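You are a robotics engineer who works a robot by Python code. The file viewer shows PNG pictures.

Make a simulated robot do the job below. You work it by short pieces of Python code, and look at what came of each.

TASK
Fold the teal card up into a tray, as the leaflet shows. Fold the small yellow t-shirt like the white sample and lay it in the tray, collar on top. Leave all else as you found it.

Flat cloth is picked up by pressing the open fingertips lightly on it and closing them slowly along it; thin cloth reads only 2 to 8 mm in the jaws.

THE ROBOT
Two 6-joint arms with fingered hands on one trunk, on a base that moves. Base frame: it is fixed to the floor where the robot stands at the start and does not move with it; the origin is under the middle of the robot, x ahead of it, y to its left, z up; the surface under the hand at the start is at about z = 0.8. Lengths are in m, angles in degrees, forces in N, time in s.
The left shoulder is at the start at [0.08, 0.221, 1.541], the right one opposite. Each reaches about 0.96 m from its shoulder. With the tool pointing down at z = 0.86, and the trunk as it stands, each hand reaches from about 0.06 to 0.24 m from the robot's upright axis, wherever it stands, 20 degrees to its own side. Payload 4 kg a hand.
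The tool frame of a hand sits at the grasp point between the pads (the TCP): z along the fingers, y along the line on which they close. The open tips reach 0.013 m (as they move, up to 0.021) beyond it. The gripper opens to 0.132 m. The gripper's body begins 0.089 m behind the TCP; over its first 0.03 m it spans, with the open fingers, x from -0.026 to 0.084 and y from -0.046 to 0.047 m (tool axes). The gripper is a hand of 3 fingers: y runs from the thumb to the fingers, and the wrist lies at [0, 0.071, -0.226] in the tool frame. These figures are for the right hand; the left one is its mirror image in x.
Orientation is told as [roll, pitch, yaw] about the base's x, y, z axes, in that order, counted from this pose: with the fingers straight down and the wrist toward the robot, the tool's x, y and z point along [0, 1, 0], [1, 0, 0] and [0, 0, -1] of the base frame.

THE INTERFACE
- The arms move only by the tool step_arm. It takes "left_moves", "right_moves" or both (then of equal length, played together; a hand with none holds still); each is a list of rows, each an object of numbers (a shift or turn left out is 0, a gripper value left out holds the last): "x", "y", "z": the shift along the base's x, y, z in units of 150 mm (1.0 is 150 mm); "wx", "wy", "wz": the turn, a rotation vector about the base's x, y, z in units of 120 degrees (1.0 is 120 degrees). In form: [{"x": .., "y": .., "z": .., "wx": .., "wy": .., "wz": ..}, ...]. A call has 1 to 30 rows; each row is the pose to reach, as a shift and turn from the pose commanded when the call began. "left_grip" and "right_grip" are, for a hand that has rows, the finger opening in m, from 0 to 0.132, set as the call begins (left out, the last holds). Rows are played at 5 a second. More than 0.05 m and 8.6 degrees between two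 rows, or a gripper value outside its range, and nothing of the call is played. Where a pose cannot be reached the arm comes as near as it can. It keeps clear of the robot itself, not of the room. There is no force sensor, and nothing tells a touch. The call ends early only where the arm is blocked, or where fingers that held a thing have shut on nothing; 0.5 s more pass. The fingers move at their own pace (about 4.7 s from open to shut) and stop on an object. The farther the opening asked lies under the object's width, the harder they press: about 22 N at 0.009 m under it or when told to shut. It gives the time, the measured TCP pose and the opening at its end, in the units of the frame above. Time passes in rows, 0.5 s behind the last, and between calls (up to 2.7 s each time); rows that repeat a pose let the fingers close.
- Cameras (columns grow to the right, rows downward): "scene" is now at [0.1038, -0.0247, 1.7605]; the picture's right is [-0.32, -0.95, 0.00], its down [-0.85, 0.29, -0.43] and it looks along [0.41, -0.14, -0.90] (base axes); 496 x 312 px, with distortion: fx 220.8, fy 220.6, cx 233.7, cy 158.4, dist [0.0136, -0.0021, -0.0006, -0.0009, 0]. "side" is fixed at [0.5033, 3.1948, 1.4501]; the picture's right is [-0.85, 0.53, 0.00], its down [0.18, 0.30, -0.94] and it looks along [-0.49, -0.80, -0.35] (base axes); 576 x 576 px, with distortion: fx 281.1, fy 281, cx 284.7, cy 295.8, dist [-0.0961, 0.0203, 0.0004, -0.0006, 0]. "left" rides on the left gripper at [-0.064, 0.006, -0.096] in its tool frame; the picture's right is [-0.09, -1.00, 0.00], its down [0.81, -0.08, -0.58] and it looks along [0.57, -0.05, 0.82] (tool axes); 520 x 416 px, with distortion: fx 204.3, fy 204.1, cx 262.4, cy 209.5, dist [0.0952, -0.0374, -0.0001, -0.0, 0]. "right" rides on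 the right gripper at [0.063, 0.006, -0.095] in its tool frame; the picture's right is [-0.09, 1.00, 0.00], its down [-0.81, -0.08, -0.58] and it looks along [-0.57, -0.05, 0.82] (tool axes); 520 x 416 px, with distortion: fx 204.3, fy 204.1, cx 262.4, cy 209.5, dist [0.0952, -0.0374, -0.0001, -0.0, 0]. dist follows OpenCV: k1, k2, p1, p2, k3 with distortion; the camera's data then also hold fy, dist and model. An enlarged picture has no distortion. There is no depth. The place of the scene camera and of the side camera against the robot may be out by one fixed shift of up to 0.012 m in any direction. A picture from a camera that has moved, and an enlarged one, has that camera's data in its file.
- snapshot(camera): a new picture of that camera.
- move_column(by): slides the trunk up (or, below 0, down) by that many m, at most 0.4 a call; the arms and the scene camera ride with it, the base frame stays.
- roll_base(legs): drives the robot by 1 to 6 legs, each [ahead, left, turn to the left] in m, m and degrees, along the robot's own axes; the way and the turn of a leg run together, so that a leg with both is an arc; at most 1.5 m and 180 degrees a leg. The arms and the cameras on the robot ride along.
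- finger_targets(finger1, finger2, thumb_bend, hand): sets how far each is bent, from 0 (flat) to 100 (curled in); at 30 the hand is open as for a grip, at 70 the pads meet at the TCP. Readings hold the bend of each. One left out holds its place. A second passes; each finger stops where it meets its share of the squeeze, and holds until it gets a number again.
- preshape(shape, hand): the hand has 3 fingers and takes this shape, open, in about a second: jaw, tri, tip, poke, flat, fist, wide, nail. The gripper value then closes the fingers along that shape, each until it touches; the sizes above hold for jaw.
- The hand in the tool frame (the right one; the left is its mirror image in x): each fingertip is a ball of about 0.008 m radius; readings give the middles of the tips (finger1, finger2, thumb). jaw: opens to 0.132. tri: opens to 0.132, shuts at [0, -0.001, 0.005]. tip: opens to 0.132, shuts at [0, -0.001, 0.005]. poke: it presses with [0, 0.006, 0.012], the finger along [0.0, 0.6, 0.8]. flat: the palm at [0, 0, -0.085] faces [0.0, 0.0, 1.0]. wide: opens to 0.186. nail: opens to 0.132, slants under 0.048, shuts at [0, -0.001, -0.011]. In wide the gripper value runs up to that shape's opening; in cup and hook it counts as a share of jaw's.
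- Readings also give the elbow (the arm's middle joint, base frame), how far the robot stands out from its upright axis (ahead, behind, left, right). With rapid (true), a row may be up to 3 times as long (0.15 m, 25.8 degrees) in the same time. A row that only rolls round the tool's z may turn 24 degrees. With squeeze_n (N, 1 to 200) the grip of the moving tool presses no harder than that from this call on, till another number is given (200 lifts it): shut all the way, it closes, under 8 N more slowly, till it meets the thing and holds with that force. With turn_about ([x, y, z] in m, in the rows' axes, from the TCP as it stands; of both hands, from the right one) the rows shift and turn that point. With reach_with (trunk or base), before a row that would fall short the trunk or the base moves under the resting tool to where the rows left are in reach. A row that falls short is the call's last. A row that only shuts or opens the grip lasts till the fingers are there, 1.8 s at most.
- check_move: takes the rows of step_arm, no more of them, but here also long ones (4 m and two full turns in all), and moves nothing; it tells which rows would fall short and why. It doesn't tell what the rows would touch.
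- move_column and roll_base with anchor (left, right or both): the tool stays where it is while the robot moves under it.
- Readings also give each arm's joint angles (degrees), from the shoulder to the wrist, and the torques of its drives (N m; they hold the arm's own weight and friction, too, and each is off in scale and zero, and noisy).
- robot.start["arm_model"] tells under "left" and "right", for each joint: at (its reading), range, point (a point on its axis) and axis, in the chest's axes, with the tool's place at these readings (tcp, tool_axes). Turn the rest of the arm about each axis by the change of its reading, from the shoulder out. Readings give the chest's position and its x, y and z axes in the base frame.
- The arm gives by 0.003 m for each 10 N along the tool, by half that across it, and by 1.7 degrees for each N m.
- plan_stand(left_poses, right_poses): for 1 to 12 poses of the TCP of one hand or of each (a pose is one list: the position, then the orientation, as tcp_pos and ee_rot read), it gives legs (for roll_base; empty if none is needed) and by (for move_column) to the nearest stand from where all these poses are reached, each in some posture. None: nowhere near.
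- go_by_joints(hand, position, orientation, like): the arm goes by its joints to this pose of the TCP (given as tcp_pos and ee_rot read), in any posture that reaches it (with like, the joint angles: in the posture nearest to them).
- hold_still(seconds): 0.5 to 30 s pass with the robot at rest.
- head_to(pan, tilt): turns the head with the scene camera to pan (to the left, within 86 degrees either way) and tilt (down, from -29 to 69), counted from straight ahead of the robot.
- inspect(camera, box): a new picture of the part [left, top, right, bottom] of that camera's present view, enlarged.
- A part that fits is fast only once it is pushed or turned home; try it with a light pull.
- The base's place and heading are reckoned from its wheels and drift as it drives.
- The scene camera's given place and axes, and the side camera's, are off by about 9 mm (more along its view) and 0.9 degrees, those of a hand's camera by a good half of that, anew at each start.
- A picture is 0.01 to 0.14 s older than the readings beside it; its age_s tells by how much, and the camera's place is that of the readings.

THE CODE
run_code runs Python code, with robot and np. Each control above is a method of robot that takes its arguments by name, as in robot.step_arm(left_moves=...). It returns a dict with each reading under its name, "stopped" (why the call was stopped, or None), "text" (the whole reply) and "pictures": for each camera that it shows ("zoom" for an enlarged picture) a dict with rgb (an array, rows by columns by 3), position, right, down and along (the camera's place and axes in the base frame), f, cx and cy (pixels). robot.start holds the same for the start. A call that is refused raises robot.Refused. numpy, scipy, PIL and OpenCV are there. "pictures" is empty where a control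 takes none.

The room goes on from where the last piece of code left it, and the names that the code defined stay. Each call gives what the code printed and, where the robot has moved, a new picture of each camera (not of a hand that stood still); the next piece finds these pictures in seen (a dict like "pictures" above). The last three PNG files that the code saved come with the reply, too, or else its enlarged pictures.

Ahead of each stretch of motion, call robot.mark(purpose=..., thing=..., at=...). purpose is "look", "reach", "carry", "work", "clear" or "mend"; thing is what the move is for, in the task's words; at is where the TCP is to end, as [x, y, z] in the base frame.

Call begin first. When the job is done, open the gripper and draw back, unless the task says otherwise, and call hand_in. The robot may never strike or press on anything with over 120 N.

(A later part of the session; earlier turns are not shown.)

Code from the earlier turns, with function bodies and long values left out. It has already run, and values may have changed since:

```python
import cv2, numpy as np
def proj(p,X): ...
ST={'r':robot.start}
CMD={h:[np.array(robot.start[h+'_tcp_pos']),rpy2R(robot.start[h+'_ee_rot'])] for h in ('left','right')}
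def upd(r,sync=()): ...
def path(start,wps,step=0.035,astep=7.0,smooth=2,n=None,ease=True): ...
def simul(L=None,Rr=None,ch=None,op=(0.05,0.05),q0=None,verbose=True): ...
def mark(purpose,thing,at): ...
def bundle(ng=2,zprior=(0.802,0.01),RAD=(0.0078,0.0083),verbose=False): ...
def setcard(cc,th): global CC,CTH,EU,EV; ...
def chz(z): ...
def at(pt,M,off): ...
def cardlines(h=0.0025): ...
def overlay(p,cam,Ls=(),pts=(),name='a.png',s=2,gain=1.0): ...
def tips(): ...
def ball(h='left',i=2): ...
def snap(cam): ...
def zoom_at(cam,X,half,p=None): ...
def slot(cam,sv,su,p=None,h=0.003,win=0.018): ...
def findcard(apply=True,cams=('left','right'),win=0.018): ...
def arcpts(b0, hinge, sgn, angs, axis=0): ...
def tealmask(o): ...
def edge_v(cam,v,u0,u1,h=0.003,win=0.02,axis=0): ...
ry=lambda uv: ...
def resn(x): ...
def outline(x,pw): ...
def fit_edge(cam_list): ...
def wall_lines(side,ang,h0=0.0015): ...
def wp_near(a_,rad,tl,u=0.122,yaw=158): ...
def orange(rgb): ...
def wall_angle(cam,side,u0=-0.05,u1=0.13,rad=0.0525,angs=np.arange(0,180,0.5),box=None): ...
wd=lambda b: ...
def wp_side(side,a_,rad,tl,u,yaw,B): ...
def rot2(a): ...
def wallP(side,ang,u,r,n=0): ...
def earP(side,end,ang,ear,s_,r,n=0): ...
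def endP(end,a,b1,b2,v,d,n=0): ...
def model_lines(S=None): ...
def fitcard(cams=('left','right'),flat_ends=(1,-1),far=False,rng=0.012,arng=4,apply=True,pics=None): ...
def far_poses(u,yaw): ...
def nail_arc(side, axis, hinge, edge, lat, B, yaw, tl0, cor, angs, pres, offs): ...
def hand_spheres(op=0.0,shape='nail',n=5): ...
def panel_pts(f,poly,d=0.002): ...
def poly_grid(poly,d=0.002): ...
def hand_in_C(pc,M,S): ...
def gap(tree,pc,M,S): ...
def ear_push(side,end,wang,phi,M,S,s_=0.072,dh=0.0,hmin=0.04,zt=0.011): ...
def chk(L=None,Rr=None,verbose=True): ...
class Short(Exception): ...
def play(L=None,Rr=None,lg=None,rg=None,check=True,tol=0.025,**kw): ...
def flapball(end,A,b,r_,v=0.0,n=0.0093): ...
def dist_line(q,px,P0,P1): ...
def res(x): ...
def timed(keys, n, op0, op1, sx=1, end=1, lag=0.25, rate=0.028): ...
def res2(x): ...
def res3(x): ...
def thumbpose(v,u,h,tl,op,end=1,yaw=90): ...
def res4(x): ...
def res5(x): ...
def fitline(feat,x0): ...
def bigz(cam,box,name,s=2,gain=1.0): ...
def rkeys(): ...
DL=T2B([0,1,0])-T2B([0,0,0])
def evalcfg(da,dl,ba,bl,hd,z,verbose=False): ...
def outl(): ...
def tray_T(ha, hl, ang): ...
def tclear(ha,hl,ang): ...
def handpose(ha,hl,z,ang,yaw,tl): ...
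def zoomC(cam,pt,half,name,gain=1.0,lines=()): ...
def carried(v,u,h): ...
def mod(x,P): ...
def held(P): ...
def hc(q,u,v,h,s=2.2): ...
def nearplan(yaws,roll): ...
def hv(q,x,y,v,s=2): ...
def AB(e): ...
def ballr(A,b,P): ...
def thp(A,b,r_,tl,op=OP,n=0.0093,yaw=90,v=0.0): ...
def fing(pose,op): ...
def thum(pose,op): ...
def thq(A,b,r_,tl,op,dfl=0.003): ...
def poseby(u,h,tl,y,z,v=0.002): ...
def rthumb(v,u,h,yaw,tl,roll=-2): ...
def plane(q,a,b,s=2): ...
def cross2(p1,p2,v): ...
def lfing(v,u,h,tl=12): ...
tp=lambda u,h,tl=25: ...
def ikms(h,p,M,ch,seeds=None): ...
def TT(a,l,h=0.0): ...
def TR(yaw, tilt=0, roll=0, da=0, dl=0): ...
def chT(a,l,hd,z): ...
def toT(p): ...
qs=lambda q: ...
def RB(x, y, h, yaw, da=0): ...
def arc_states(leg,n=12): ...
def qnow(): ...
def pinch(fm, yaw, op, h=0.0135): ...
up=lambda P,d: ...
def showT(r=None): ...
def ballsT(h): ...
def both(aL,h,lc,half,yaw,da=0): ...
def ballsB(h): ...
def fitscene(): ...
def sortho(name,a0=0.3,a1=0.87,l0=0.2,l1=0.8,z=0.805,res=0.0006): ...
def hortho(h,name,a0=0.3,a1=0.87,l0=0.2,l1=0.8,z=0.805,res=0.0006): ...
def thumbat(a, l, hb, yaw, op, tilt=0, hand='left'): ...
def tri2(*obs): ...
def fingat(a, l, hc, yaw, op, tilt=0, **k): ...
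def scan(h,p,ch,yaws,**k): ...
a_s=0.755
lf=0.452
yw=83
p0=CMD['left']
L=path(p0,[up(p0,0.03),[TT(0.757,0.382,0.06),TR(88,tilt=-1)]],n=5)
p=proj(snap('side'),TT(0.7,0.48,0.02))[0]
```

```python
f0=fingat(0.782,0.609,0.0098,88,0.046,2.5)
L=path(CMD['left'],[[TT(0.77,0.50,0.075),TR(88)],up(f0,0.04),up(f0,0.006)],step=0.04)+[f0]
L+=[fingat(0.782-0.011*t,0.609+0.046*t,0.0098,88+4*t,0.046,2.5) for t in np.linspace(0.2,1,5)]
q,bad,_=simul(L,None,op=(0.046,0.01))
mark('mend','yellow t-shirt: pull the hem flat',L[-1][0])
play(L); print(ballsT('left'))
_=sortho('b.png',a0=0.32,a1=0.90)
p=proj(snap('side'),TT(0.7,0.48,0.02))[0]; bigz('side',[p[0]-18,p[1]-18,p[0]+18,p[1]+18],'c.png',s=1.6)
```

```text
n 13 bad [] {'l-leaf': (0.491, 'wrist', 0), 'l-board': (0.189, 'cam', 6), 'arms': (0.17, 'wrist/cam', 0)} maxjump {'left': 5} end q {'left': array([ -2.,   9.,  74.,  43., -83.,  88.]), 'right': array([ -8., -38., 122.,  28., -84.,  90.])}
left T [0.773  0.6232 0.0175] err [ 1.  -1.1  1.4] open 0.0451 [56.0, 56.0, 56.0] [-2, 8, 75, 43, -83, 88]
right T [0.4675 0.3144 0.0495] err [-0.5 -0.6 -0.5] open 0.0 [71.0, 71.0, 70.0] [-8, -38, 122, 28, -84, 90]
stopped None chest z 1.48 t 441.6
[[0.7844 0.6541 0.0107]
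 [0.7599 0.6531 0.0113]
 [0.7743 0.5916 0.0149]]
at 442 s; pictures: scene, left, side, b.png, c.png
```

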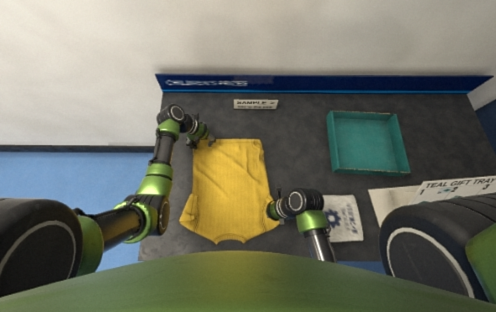

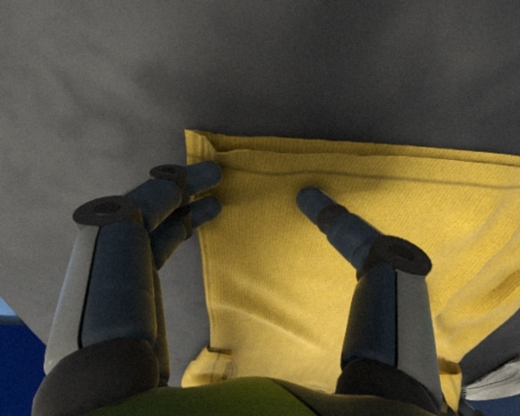

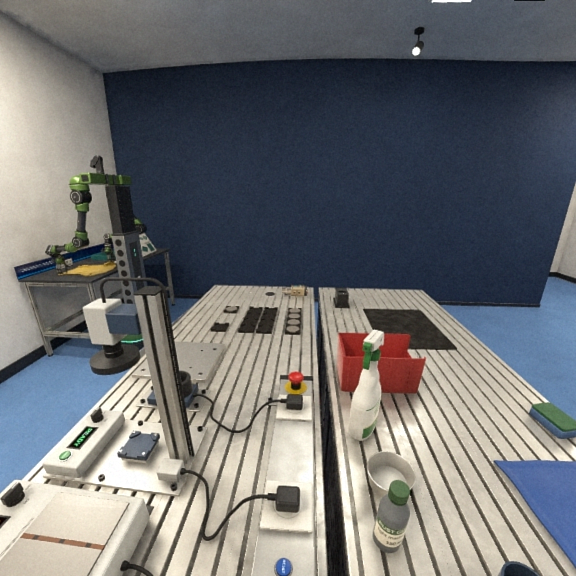

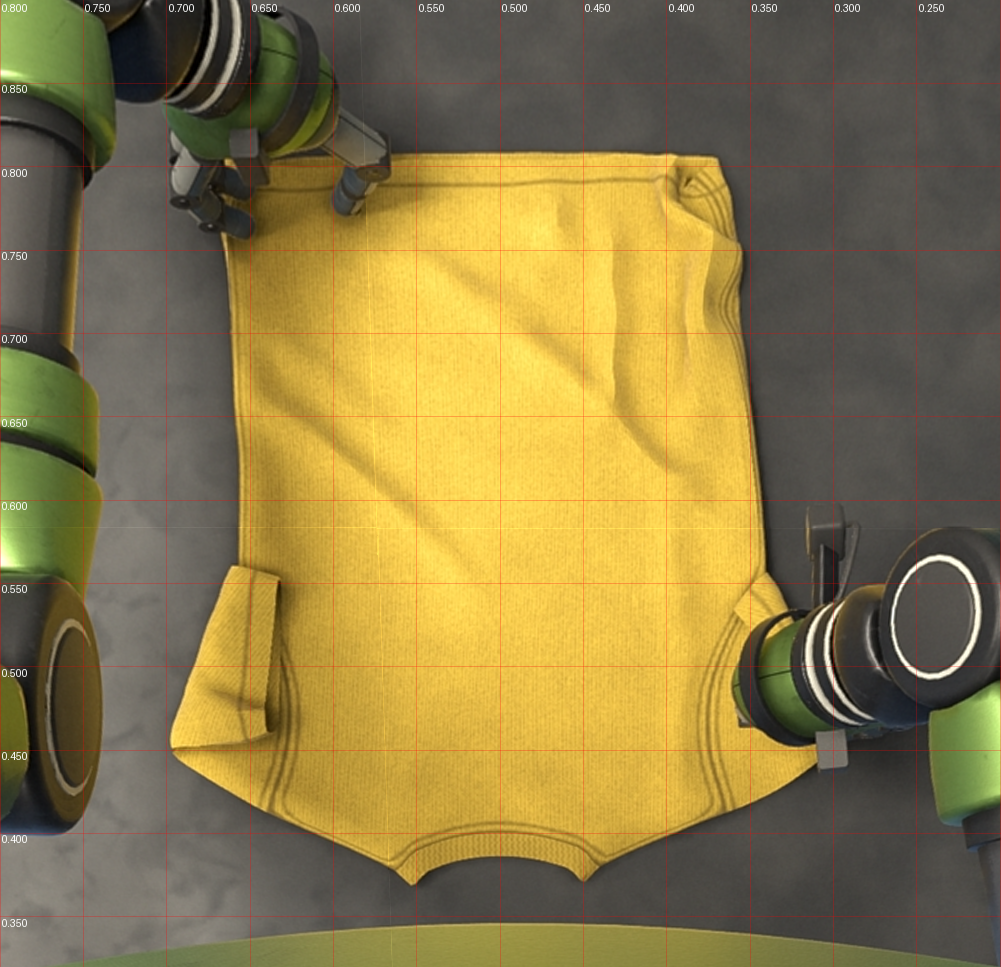

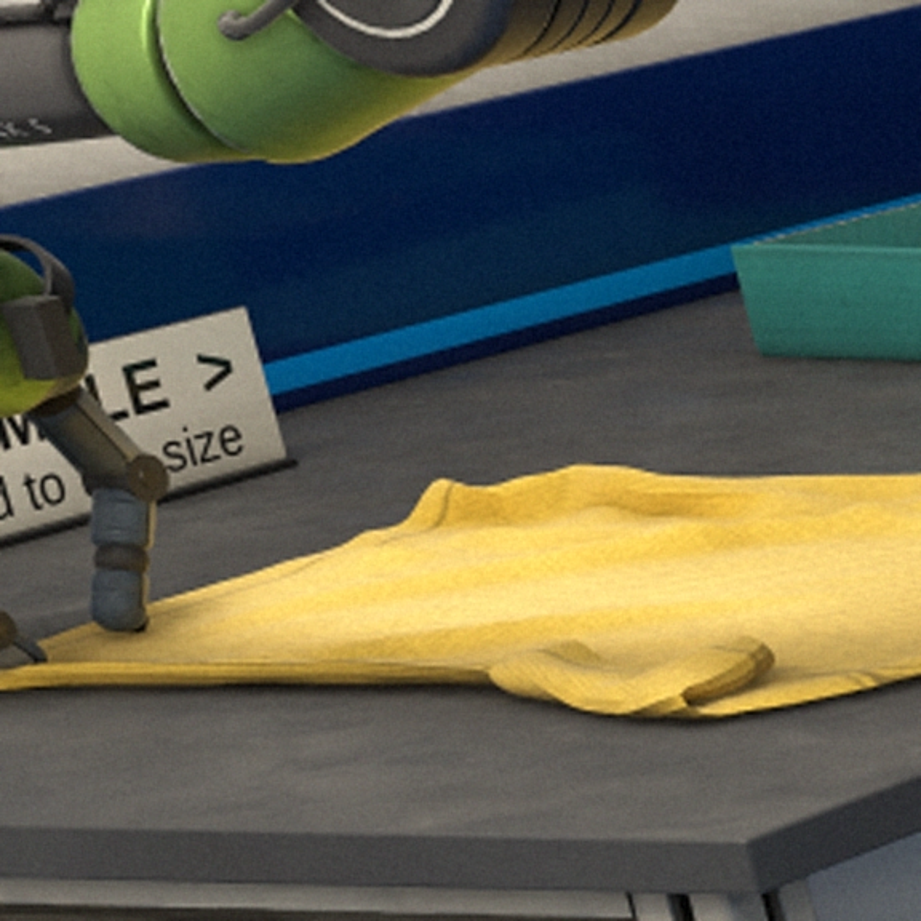

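```python
p0=CMD['left']
hv=thumbat(0.784,0.372,0.035,92,0.044,-1.2)
L=path(p0,[up(p0,0.05),[TT(0.78,0.50,0.075),TR(92)],up(hv,0.012),hv],step=0.04)
mark('reach','yellow t-shirt: right hem corner',TT(0.785,0.39,0.014))
play(L,lg=0.044)
bigz('left',[190,100,390,290],'a.png',s=1.8,gain=1.3)
_=hortho('left','b.png',0.68,0.84,0.3,0.5,0.808,0.00025)
```

```text
left T [0.783  0.4024 0.0476] err [ 0.1 -0.5 -0.3] open 0.0435 [56.0, 57.0, 57.0] [-29, 20, 65, 36, -67, 112]
right T [0.4675 0.3143 0.0495] err [-0.5 -0.7 -0.5] open 0.0 [71.0, 71.0, 70.0] [-8, -38, 122, 28, -84, 90]
stopped None chest z 1.48 t 444.1
at 444 s; pictures: scene, left, side, a.png, b.png
```

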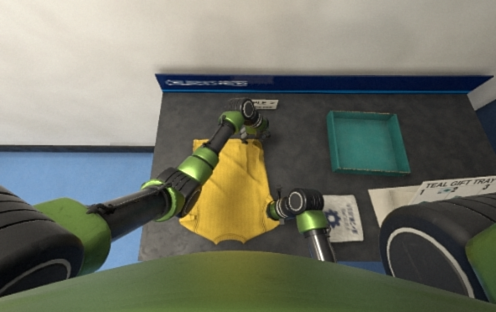

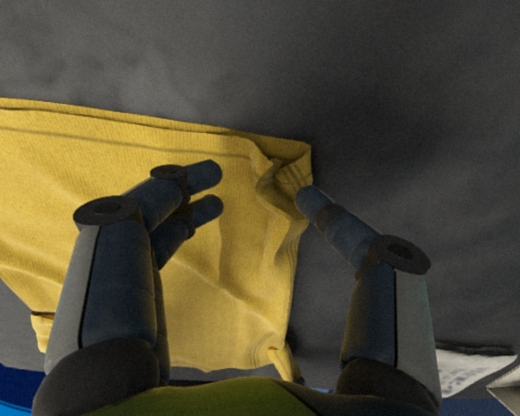

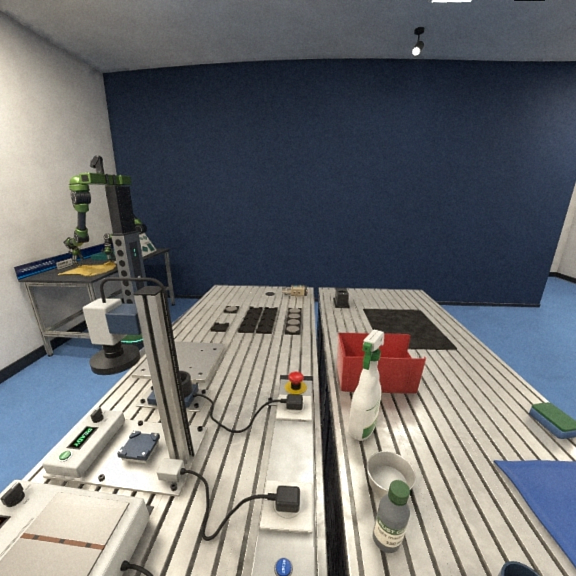

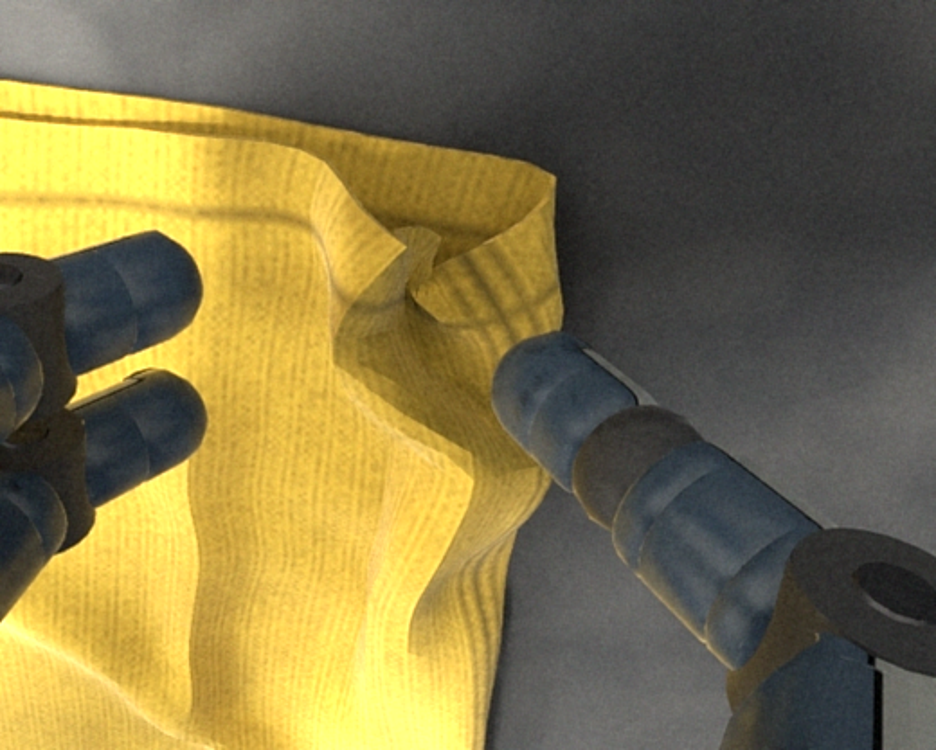

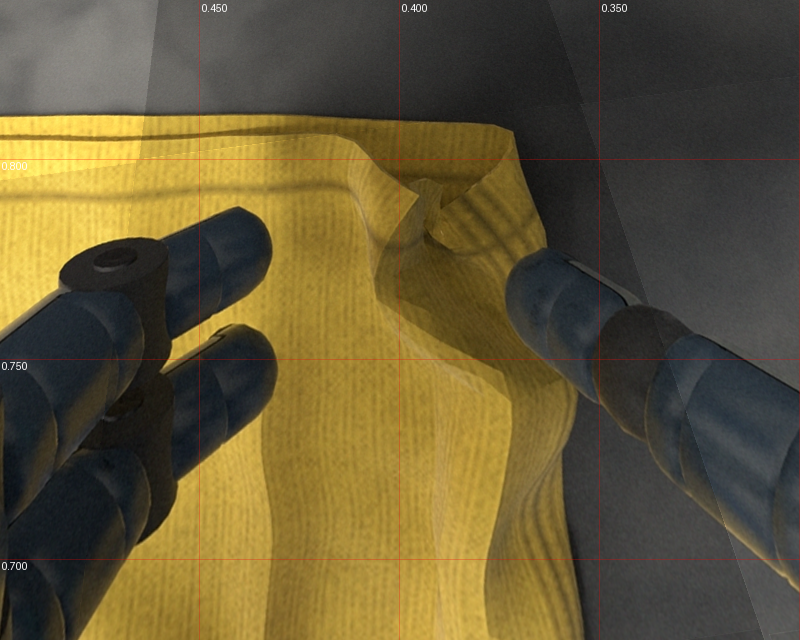

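```python
KP=[TT(0.781,0.386,0.018),TR(95,tilt=-1.2)]
L=path(CMD['left'],[up(KP,0.022),KP],n=5)+[KP]
play(L,lg=0.04)
L=[[KP[0]+DL*0.003*min(1,k/5),KP[1]] for k in range(1,10)]
mark('work','yellow t-shirt: pinch the right hem corner',L[-1][0])
play(L,lg=0.0); print(ballsT('left'))
bigz('left',[170,100,370,290],'a.png',s=1.8,gain=1.3)
```

```text
left T [0.7814 0.3848 0.0175] err [ 0.4 -1.2 -0.5] open 0.0403 [58.0, 58.0, 58.0] [-32, 23, 56, 36, -59, 113]
right T [0.4676 0.3142 0.0494] err [-0.4 -0.8 -0.6] open 0.0 [71.0, 71.0, 70.0] [-8, -38, 122, 28, -84, 90]
stopped None chest z 1.48 t 445.6
left T [0.7811 0.3877 0.0176] err [ 0.1 -1.3 -0.4] open 0.0 [72.0, 71.0, 70.0] [-31, 22, 57, 36, -59, 113]
right T [0.4676 0.3142 0.0494] err [-0.4 -0.8 -0.6] open 0.0 [71.0, 71.0, 70.0] [-8, -38, 122, 28, -84, 90]
stopped None chest z 1.48 t 449.7
[[0.7927 0.3917 0.0127]
 [0.7682 0.3906 0.0113]
 [0.7824 0.3778 0.0122]]
at 450 s; pictures: scene, left, side, a.png
```

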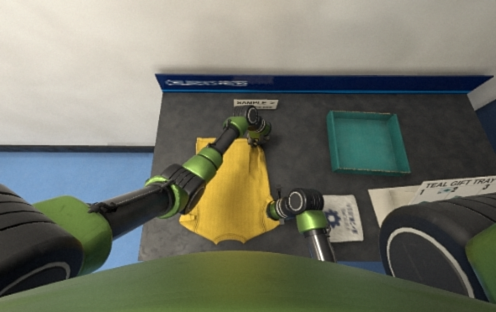

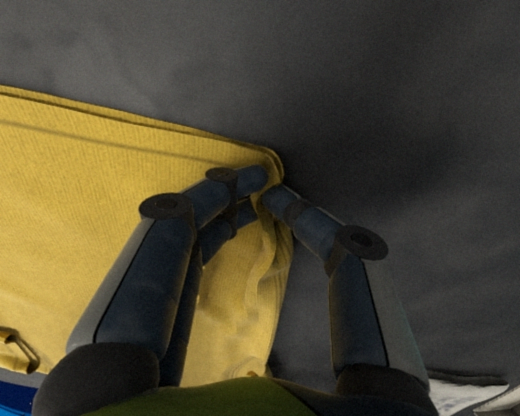

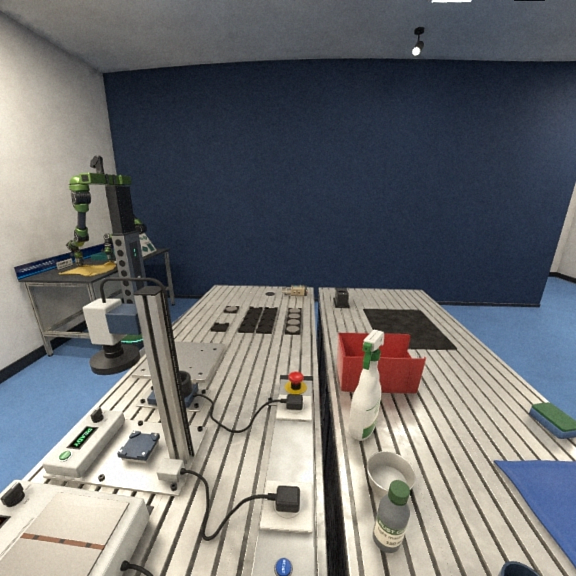

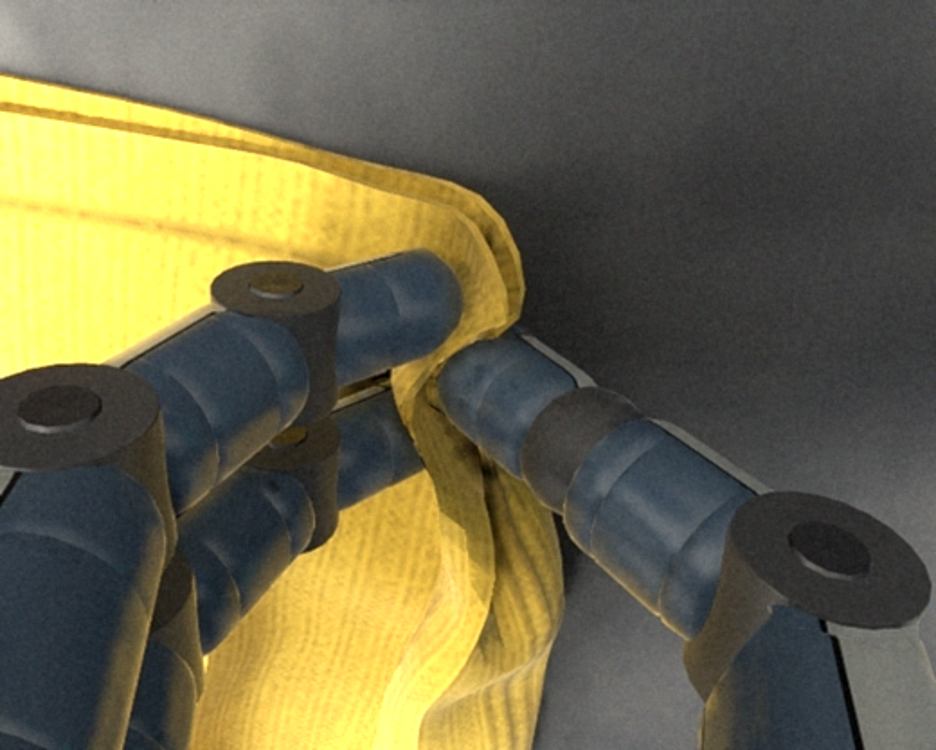

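```python
Rr=path(CMD['right'],[[TT(0.472,0.345,0.095),TR(-88,dl=6)],[TT(0.476,0.415,0.125),TR(-90)],[TT(0.478,0.49,0.095),TR(-88)],[TT(0.478,0.528,0.028),TR(-86)]],step=0.02)
L=path(CMD['left'],[[TT(0.781,0.385,0.04),TR(94,tilt=3)],[TT(0.781,0.42,0.066),TR(93,tilt=22)],[TT(0.781,0.455,0.06),TR(92,tilt=40)],[TT(0.781,0.476,0.036),TR(92,tilt=50)]],n=len(Rr))
q,bad,_=simul(L,Rr,op=(0.01,0.01))
mark('work','yellow t-shirt: fold the right side in',Rr[-1][0])
play(L,Rr)
p=proj(snap('side'),TT(0.66,0.47,0.03))[0]; bigz('side',[p[0]-19,p[1]-19,p[0]+19,p[1]+19],'a.png',s=1.6)
bigz('left',[170,100,370,290],'b.png',s=1.8,gain=1.3)
_=sortho('c.png',a0=0.32,a1=0.90)
```

```text
n 17 bad [] {'l-leaf': (0.492, 'wrist', 0), 'l-board': (0.19, 'cam', 0), 'r-leaf': (0.321, 'upper', 16), 'r-board': (0.492, 'cam', 15), 'arms': (0.107, 'elb/wrist', 12)} maxjump {'left': 6, 'right': 5} end q {'left': array([ -3.,  21.,  37.,  93., -86.,  57.]), 'right': array([-52., -22., 107.,  31., -58., 128.])}
left T [0.7814 0.476  0.0353] err [ 0.4  0.  -0.7] open 0.0 [72.0, 71.0, 70.0] [-3, 19, 39, 92, -86, 58]
right T [0.4782 0.5275 0.0276] err [ 0.2 -0.5 -0.4] open 0.0 [71.0, 71.0, 70.0] [-52, -22, 108, 30, -57, 128]
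stopped None chest z 1.48 t 453.9
at 454 s; pictures: scene, right, left, side, a.png, b.png, c.png
```

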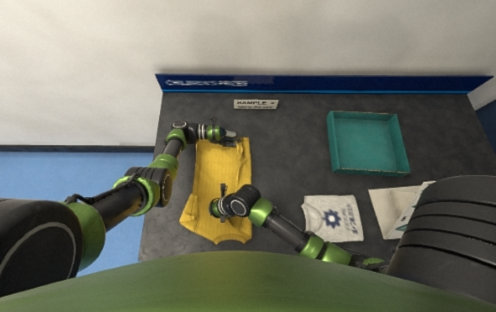

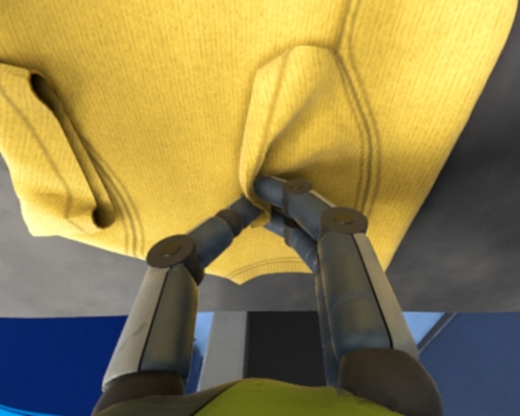

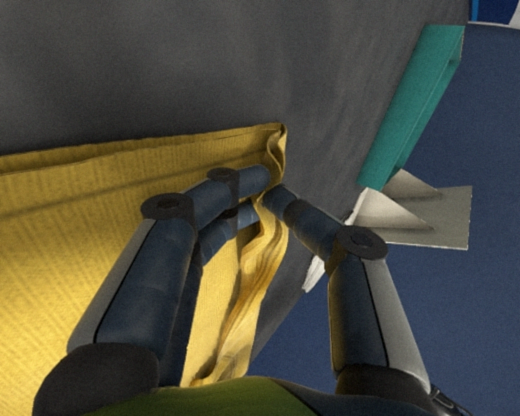

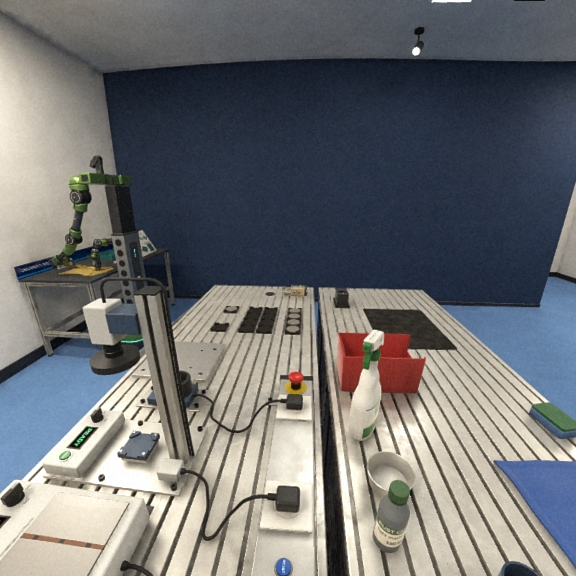

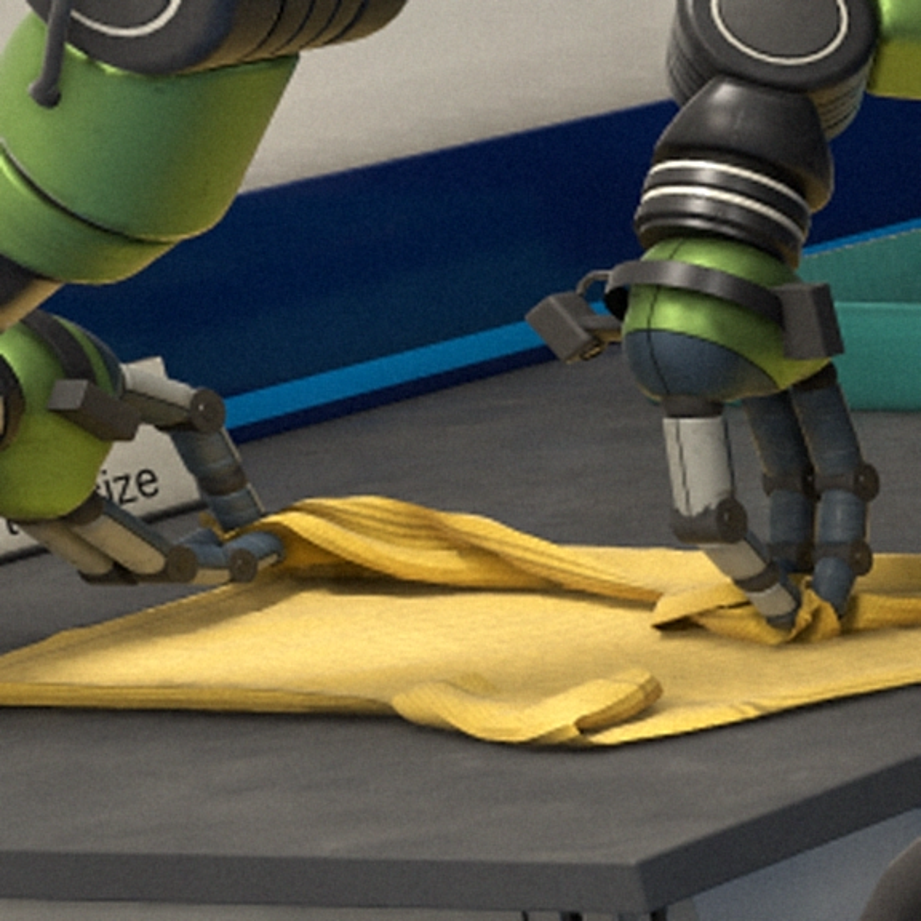

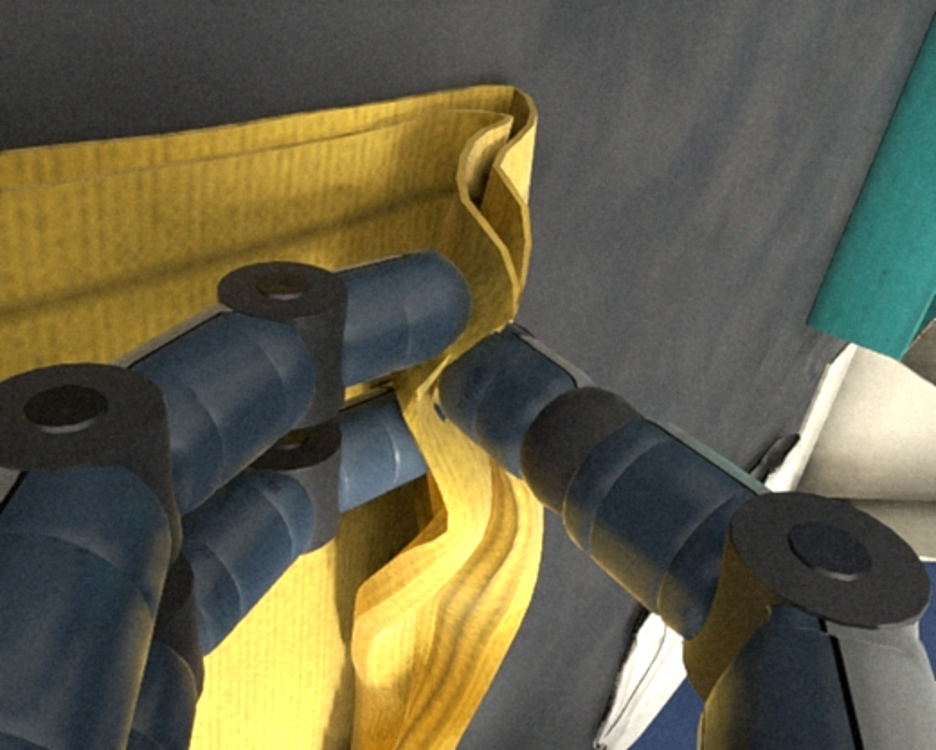

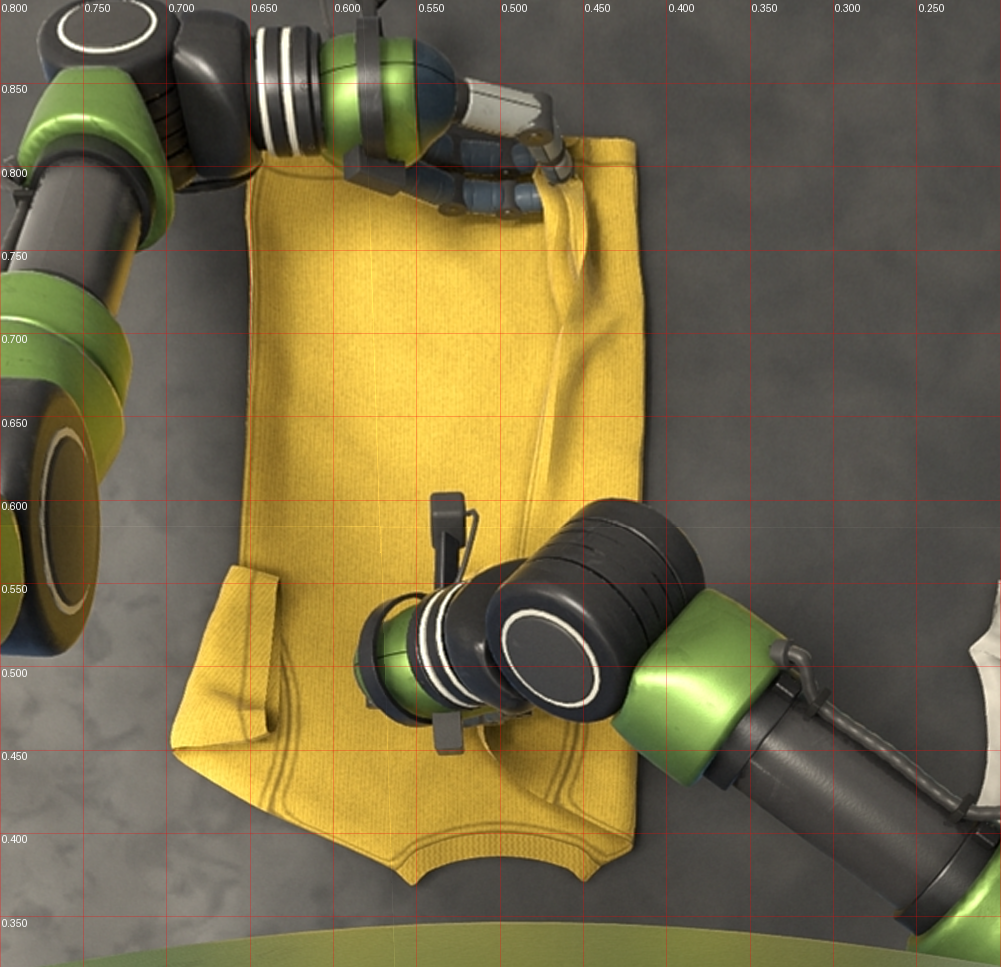

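```python
L=[fingat(0.781,l,h,92,op,t) for l,h,op,t in ((0.480,0.026,0.005,50),(0.483,0.025,0.011,50),(0.488,0.025,0.017,50),(0.496,0.025,0.022,50),(0.507,0.026,0.028,49),(0.52,0.03,0.03,46),(0.535,0.038,0.03,41),(0.55,0.05,0.03,35))]
Rr=[[TT(0.478,l,h),TR(-86)] for l,h in ((0.531,0.027),(0.535,0.027),(0.541,0.028),(0.548,0.03),(0.556,0.035),(0.562,0.045),(0.562,0.06),(0.555,0.075))]
q,bad,_=simul(L,Rr,op=(0.03,0.045))
mark('clear','yellow t-shirt: right cuff and hem corner',Rr[-1][0])
play(L,Rr,lg=0.03,rg=0.045)
p=proj(snap('side'),TT(0.62,0.47,0.03))[0]; bigz('side',[p[0]-22,p[1]-22,p[0]+22,p[1]+22],'a.png',s=1.6)
_=sortho('c.png',a0=0.32,a1=0.90)
```

```text
n 8 bad [] {'l-leaf': (0.617, 't', 0), 'l-board': (0.191, 'cam', 5), 'r-leaf': (0.318, 'upper', 6), 'r-board': (0.492, 'cam', 0), 'arms': (0.083, 'elb/wrist', 7)} maxjump {'left': 8, 'right': 3} end q {'left': array([  1.,  11.,  67.,  76., -86.,  79.]), 'right': array([-56., -20., 114.,  27., -63., 136.])}
left T [0.7821 0.5335 0.0667] err [ 0.5 -0.5 -0.6] open 0.0304 [61.0, 61.0, 61.0] [1, 11, 68, 76, -86, 79]
right T [0.4779 0.5549 0.0743] err [-0.1 -0.1 -0.7] open 0.0461 [56.0, 56.0, 56.0] [-56, -20, 114, 26, -63, 137]
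stopped None chest z 1.4799 t 456.1
at 456 s; pictures: scene, right, left, side, a.png, c.png
```

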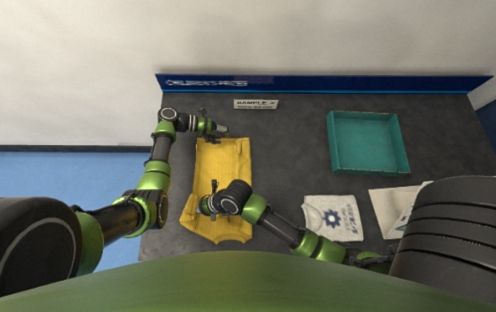

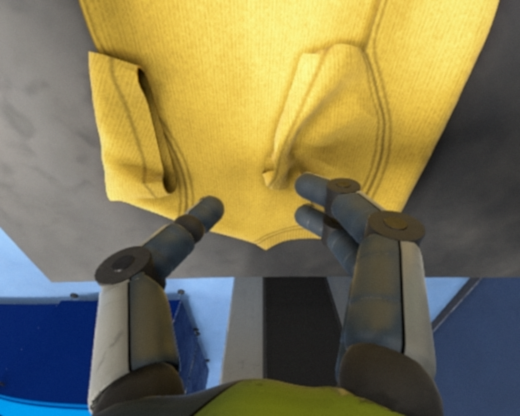

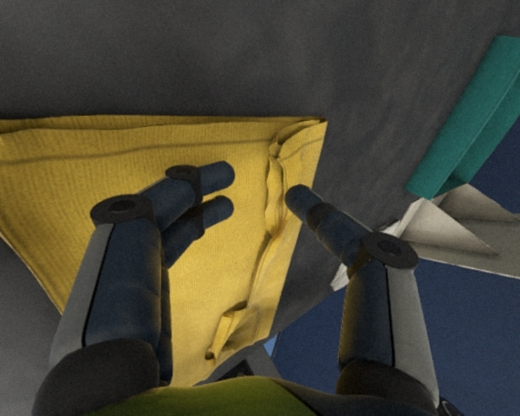

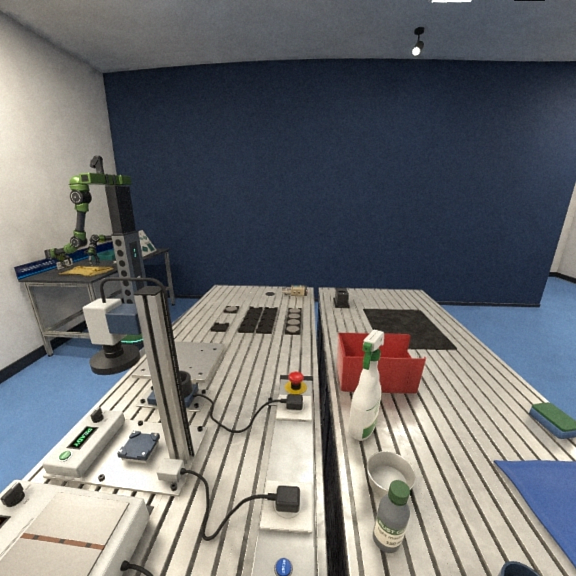

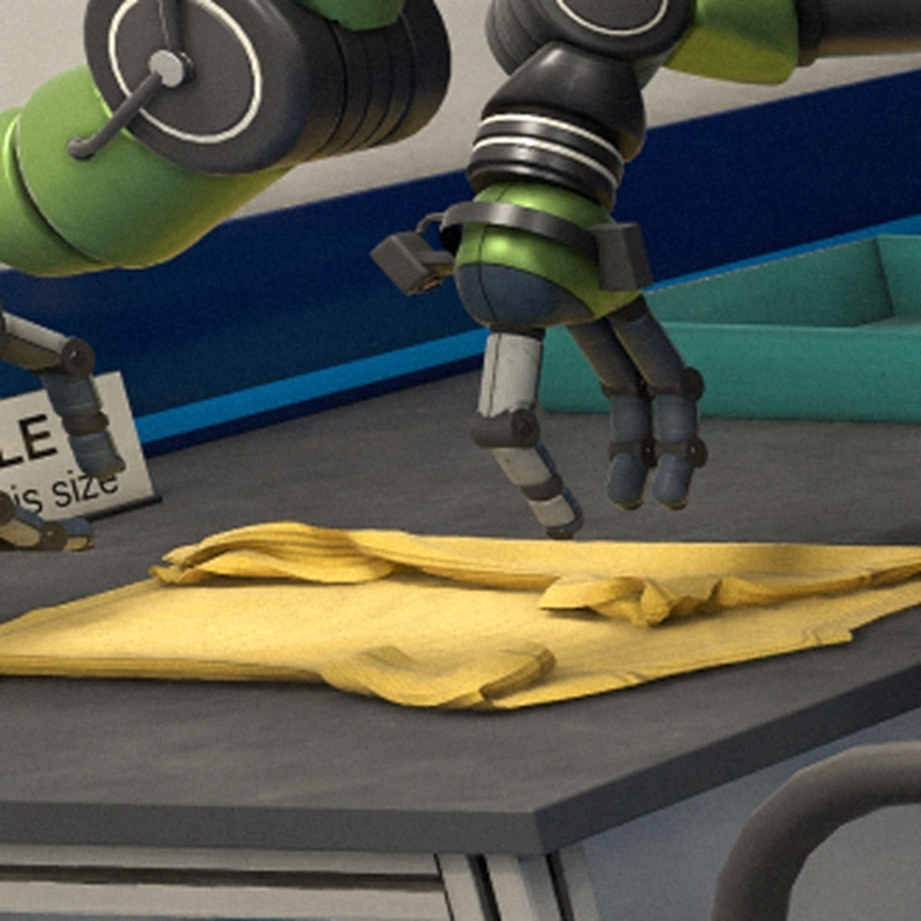

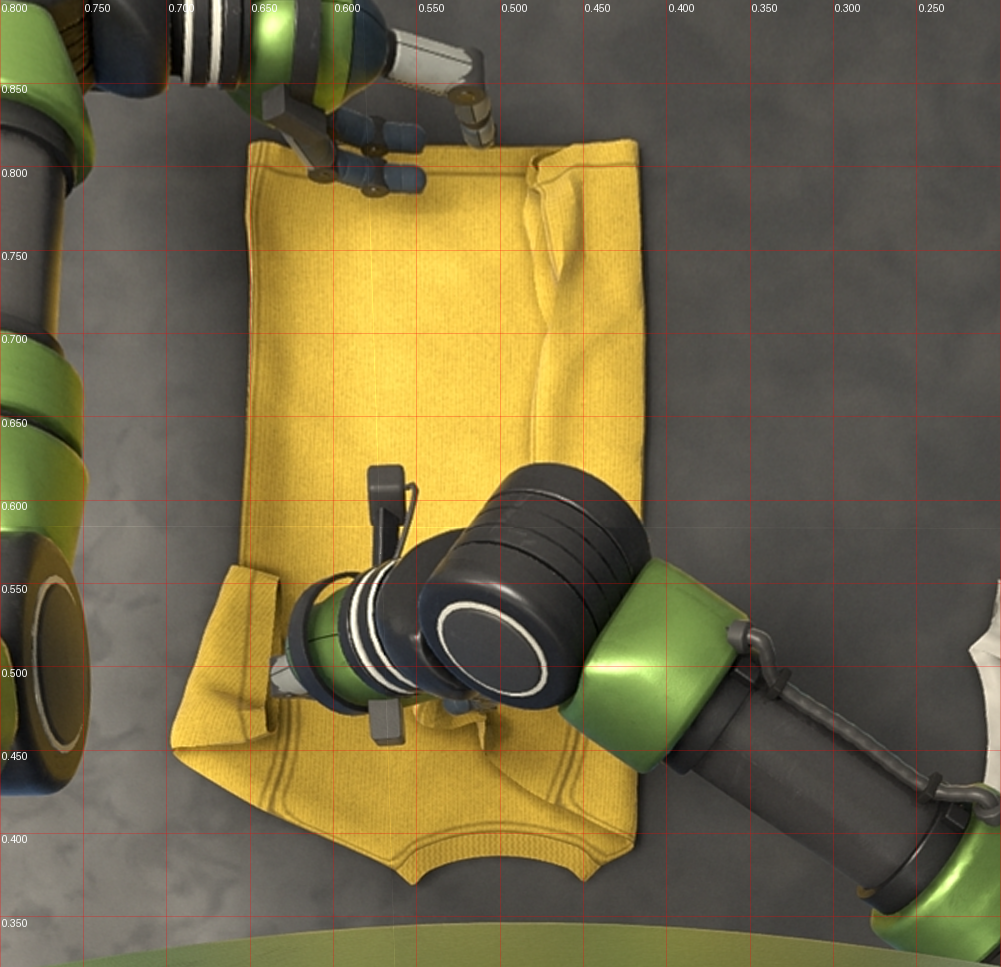

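```python
OH=0.04; OC=0.04
HP=thumbat(0.795,0.642,0.0012,-100,OH,-1.2)
CPl=[TT(0.470,0.655,0.0200),TR(80,tilt=-1.2)]
L=path(CMD['left'],[[TT(0.70,0.66,0.10),TR(88,tilt=15)],[TT(0.50,0.665,0.085),TR(80,tilt=0)],up(CPl,0.035)],step=0.035)
Rr=path(CMD['right'],[[TT(0.52,0.50,0.10),TR(-90)],[TT(0.70,0.50,0.10),TR(-98)],up(HP,0.05),up(HP,0.025)],n=len(L))
q,bad,_=simul(L,Rr,op=(OC,OH)); print(chk(L,Rr))
Lc=L+[CPl,[CPl[0]+DL*0.015,CPl[1]],[TT(0.472,0.665,0.05),TR(80)],[TT(0.475,0.645,0.085),TR(82)]]
print(chk(Lc,Rr+[HP]))
```

```text
n 14 bad [] {'l-leaf': (0.652, 't', 0), 'l-board': (0.203, 'cam', 0), 'r-leaf': (0.323, 'upper', 0), 'r-board': (0.183, 'cam', 13), 'arms': (0.035, 't/t', 6)} maxjump {'left': 6, 'right': 8} end q {'left': array([  1., -37., 120.,  38., -92.,  77.]), 'right': array([-32.,  23.,  58.,  33., -58., 120.])}
check: ok
True
check: ok
True
at 456 s; pictures: scene, side
```

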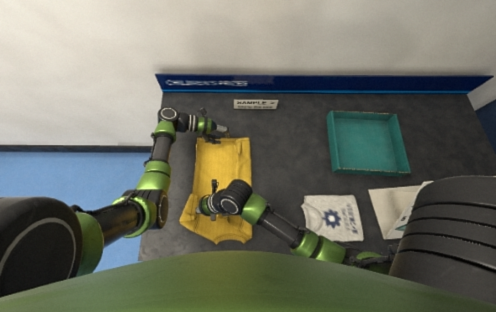

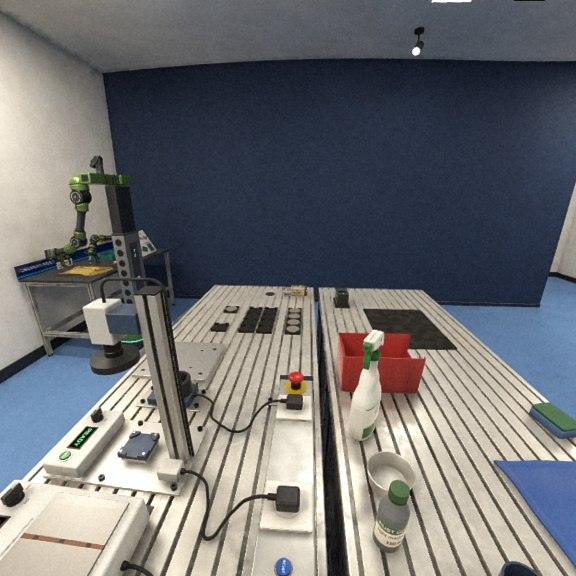

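```python
Rr=path(CMD['right'],[[TT(0.52,0.475,0.10),TR(-90)],[TT(0.71,0.48,0.10),TR(-98)],up(HP,0.05),up(HP,0.025)],n=15)
L=path(CMD['left'],[[TT(0.71,0.67,0.10),TR(88,tilt=15)],[TT(0.50,0.67,0.085),TR(80,tilt=0)],up(CPl,0.035)],n=15)
q,bad,_=simul(L,Rr,op=(OC,OH))
mark('reach','yellow t-shirt: left cuff and hem corner',CPl[0])
play(L,Rr,lg=OC,rg=OH)
_=hortho('left','a.png',0.39,0.6,0.54,0.76,0.812,0.0003)
_=hortho('right','b.png',0.70,0.85,0.52,0.72,0.805,0.00025)
bigz('left',[140,90,380,290],'c.png',s=1.6,gain=1.3)
```

```text
n 15 bad [] {'l-leaf': (0.653, 't', 0), 'l-board': (0.201, 'cam', 0), 'r-leaf': (0.322, 'upper', 0), 'r-board': (0.183, 'cam', 14), 'arms': (0.069, 't/t', 6)} maxjump {'left': 6, 'right': 7} end q {'left': array([  1., -37., 120.,  38., -92.,  77.]), 'right': array([-32.,  23.,  58.,  33., -58., 120.])}
left T [0.4702 0.655  0.0547] err [ 0.2 -0.  -0.3] open 0.039 [58.0, 58.0, 58.0] [2, -37, 121, 38, -92, 77]
right T [0.7898 0.6134 0.038 ] err [-0.2 -0.2 -1.1] open 0.0413 [58.0, 58.0, 57.0] [-32, 23, 59, 33, -59, 120]
stopped None chest z 1.48 t 460.2
at 460 s; pictures: scene, right, left, side, a.png, b.png, c.png
```

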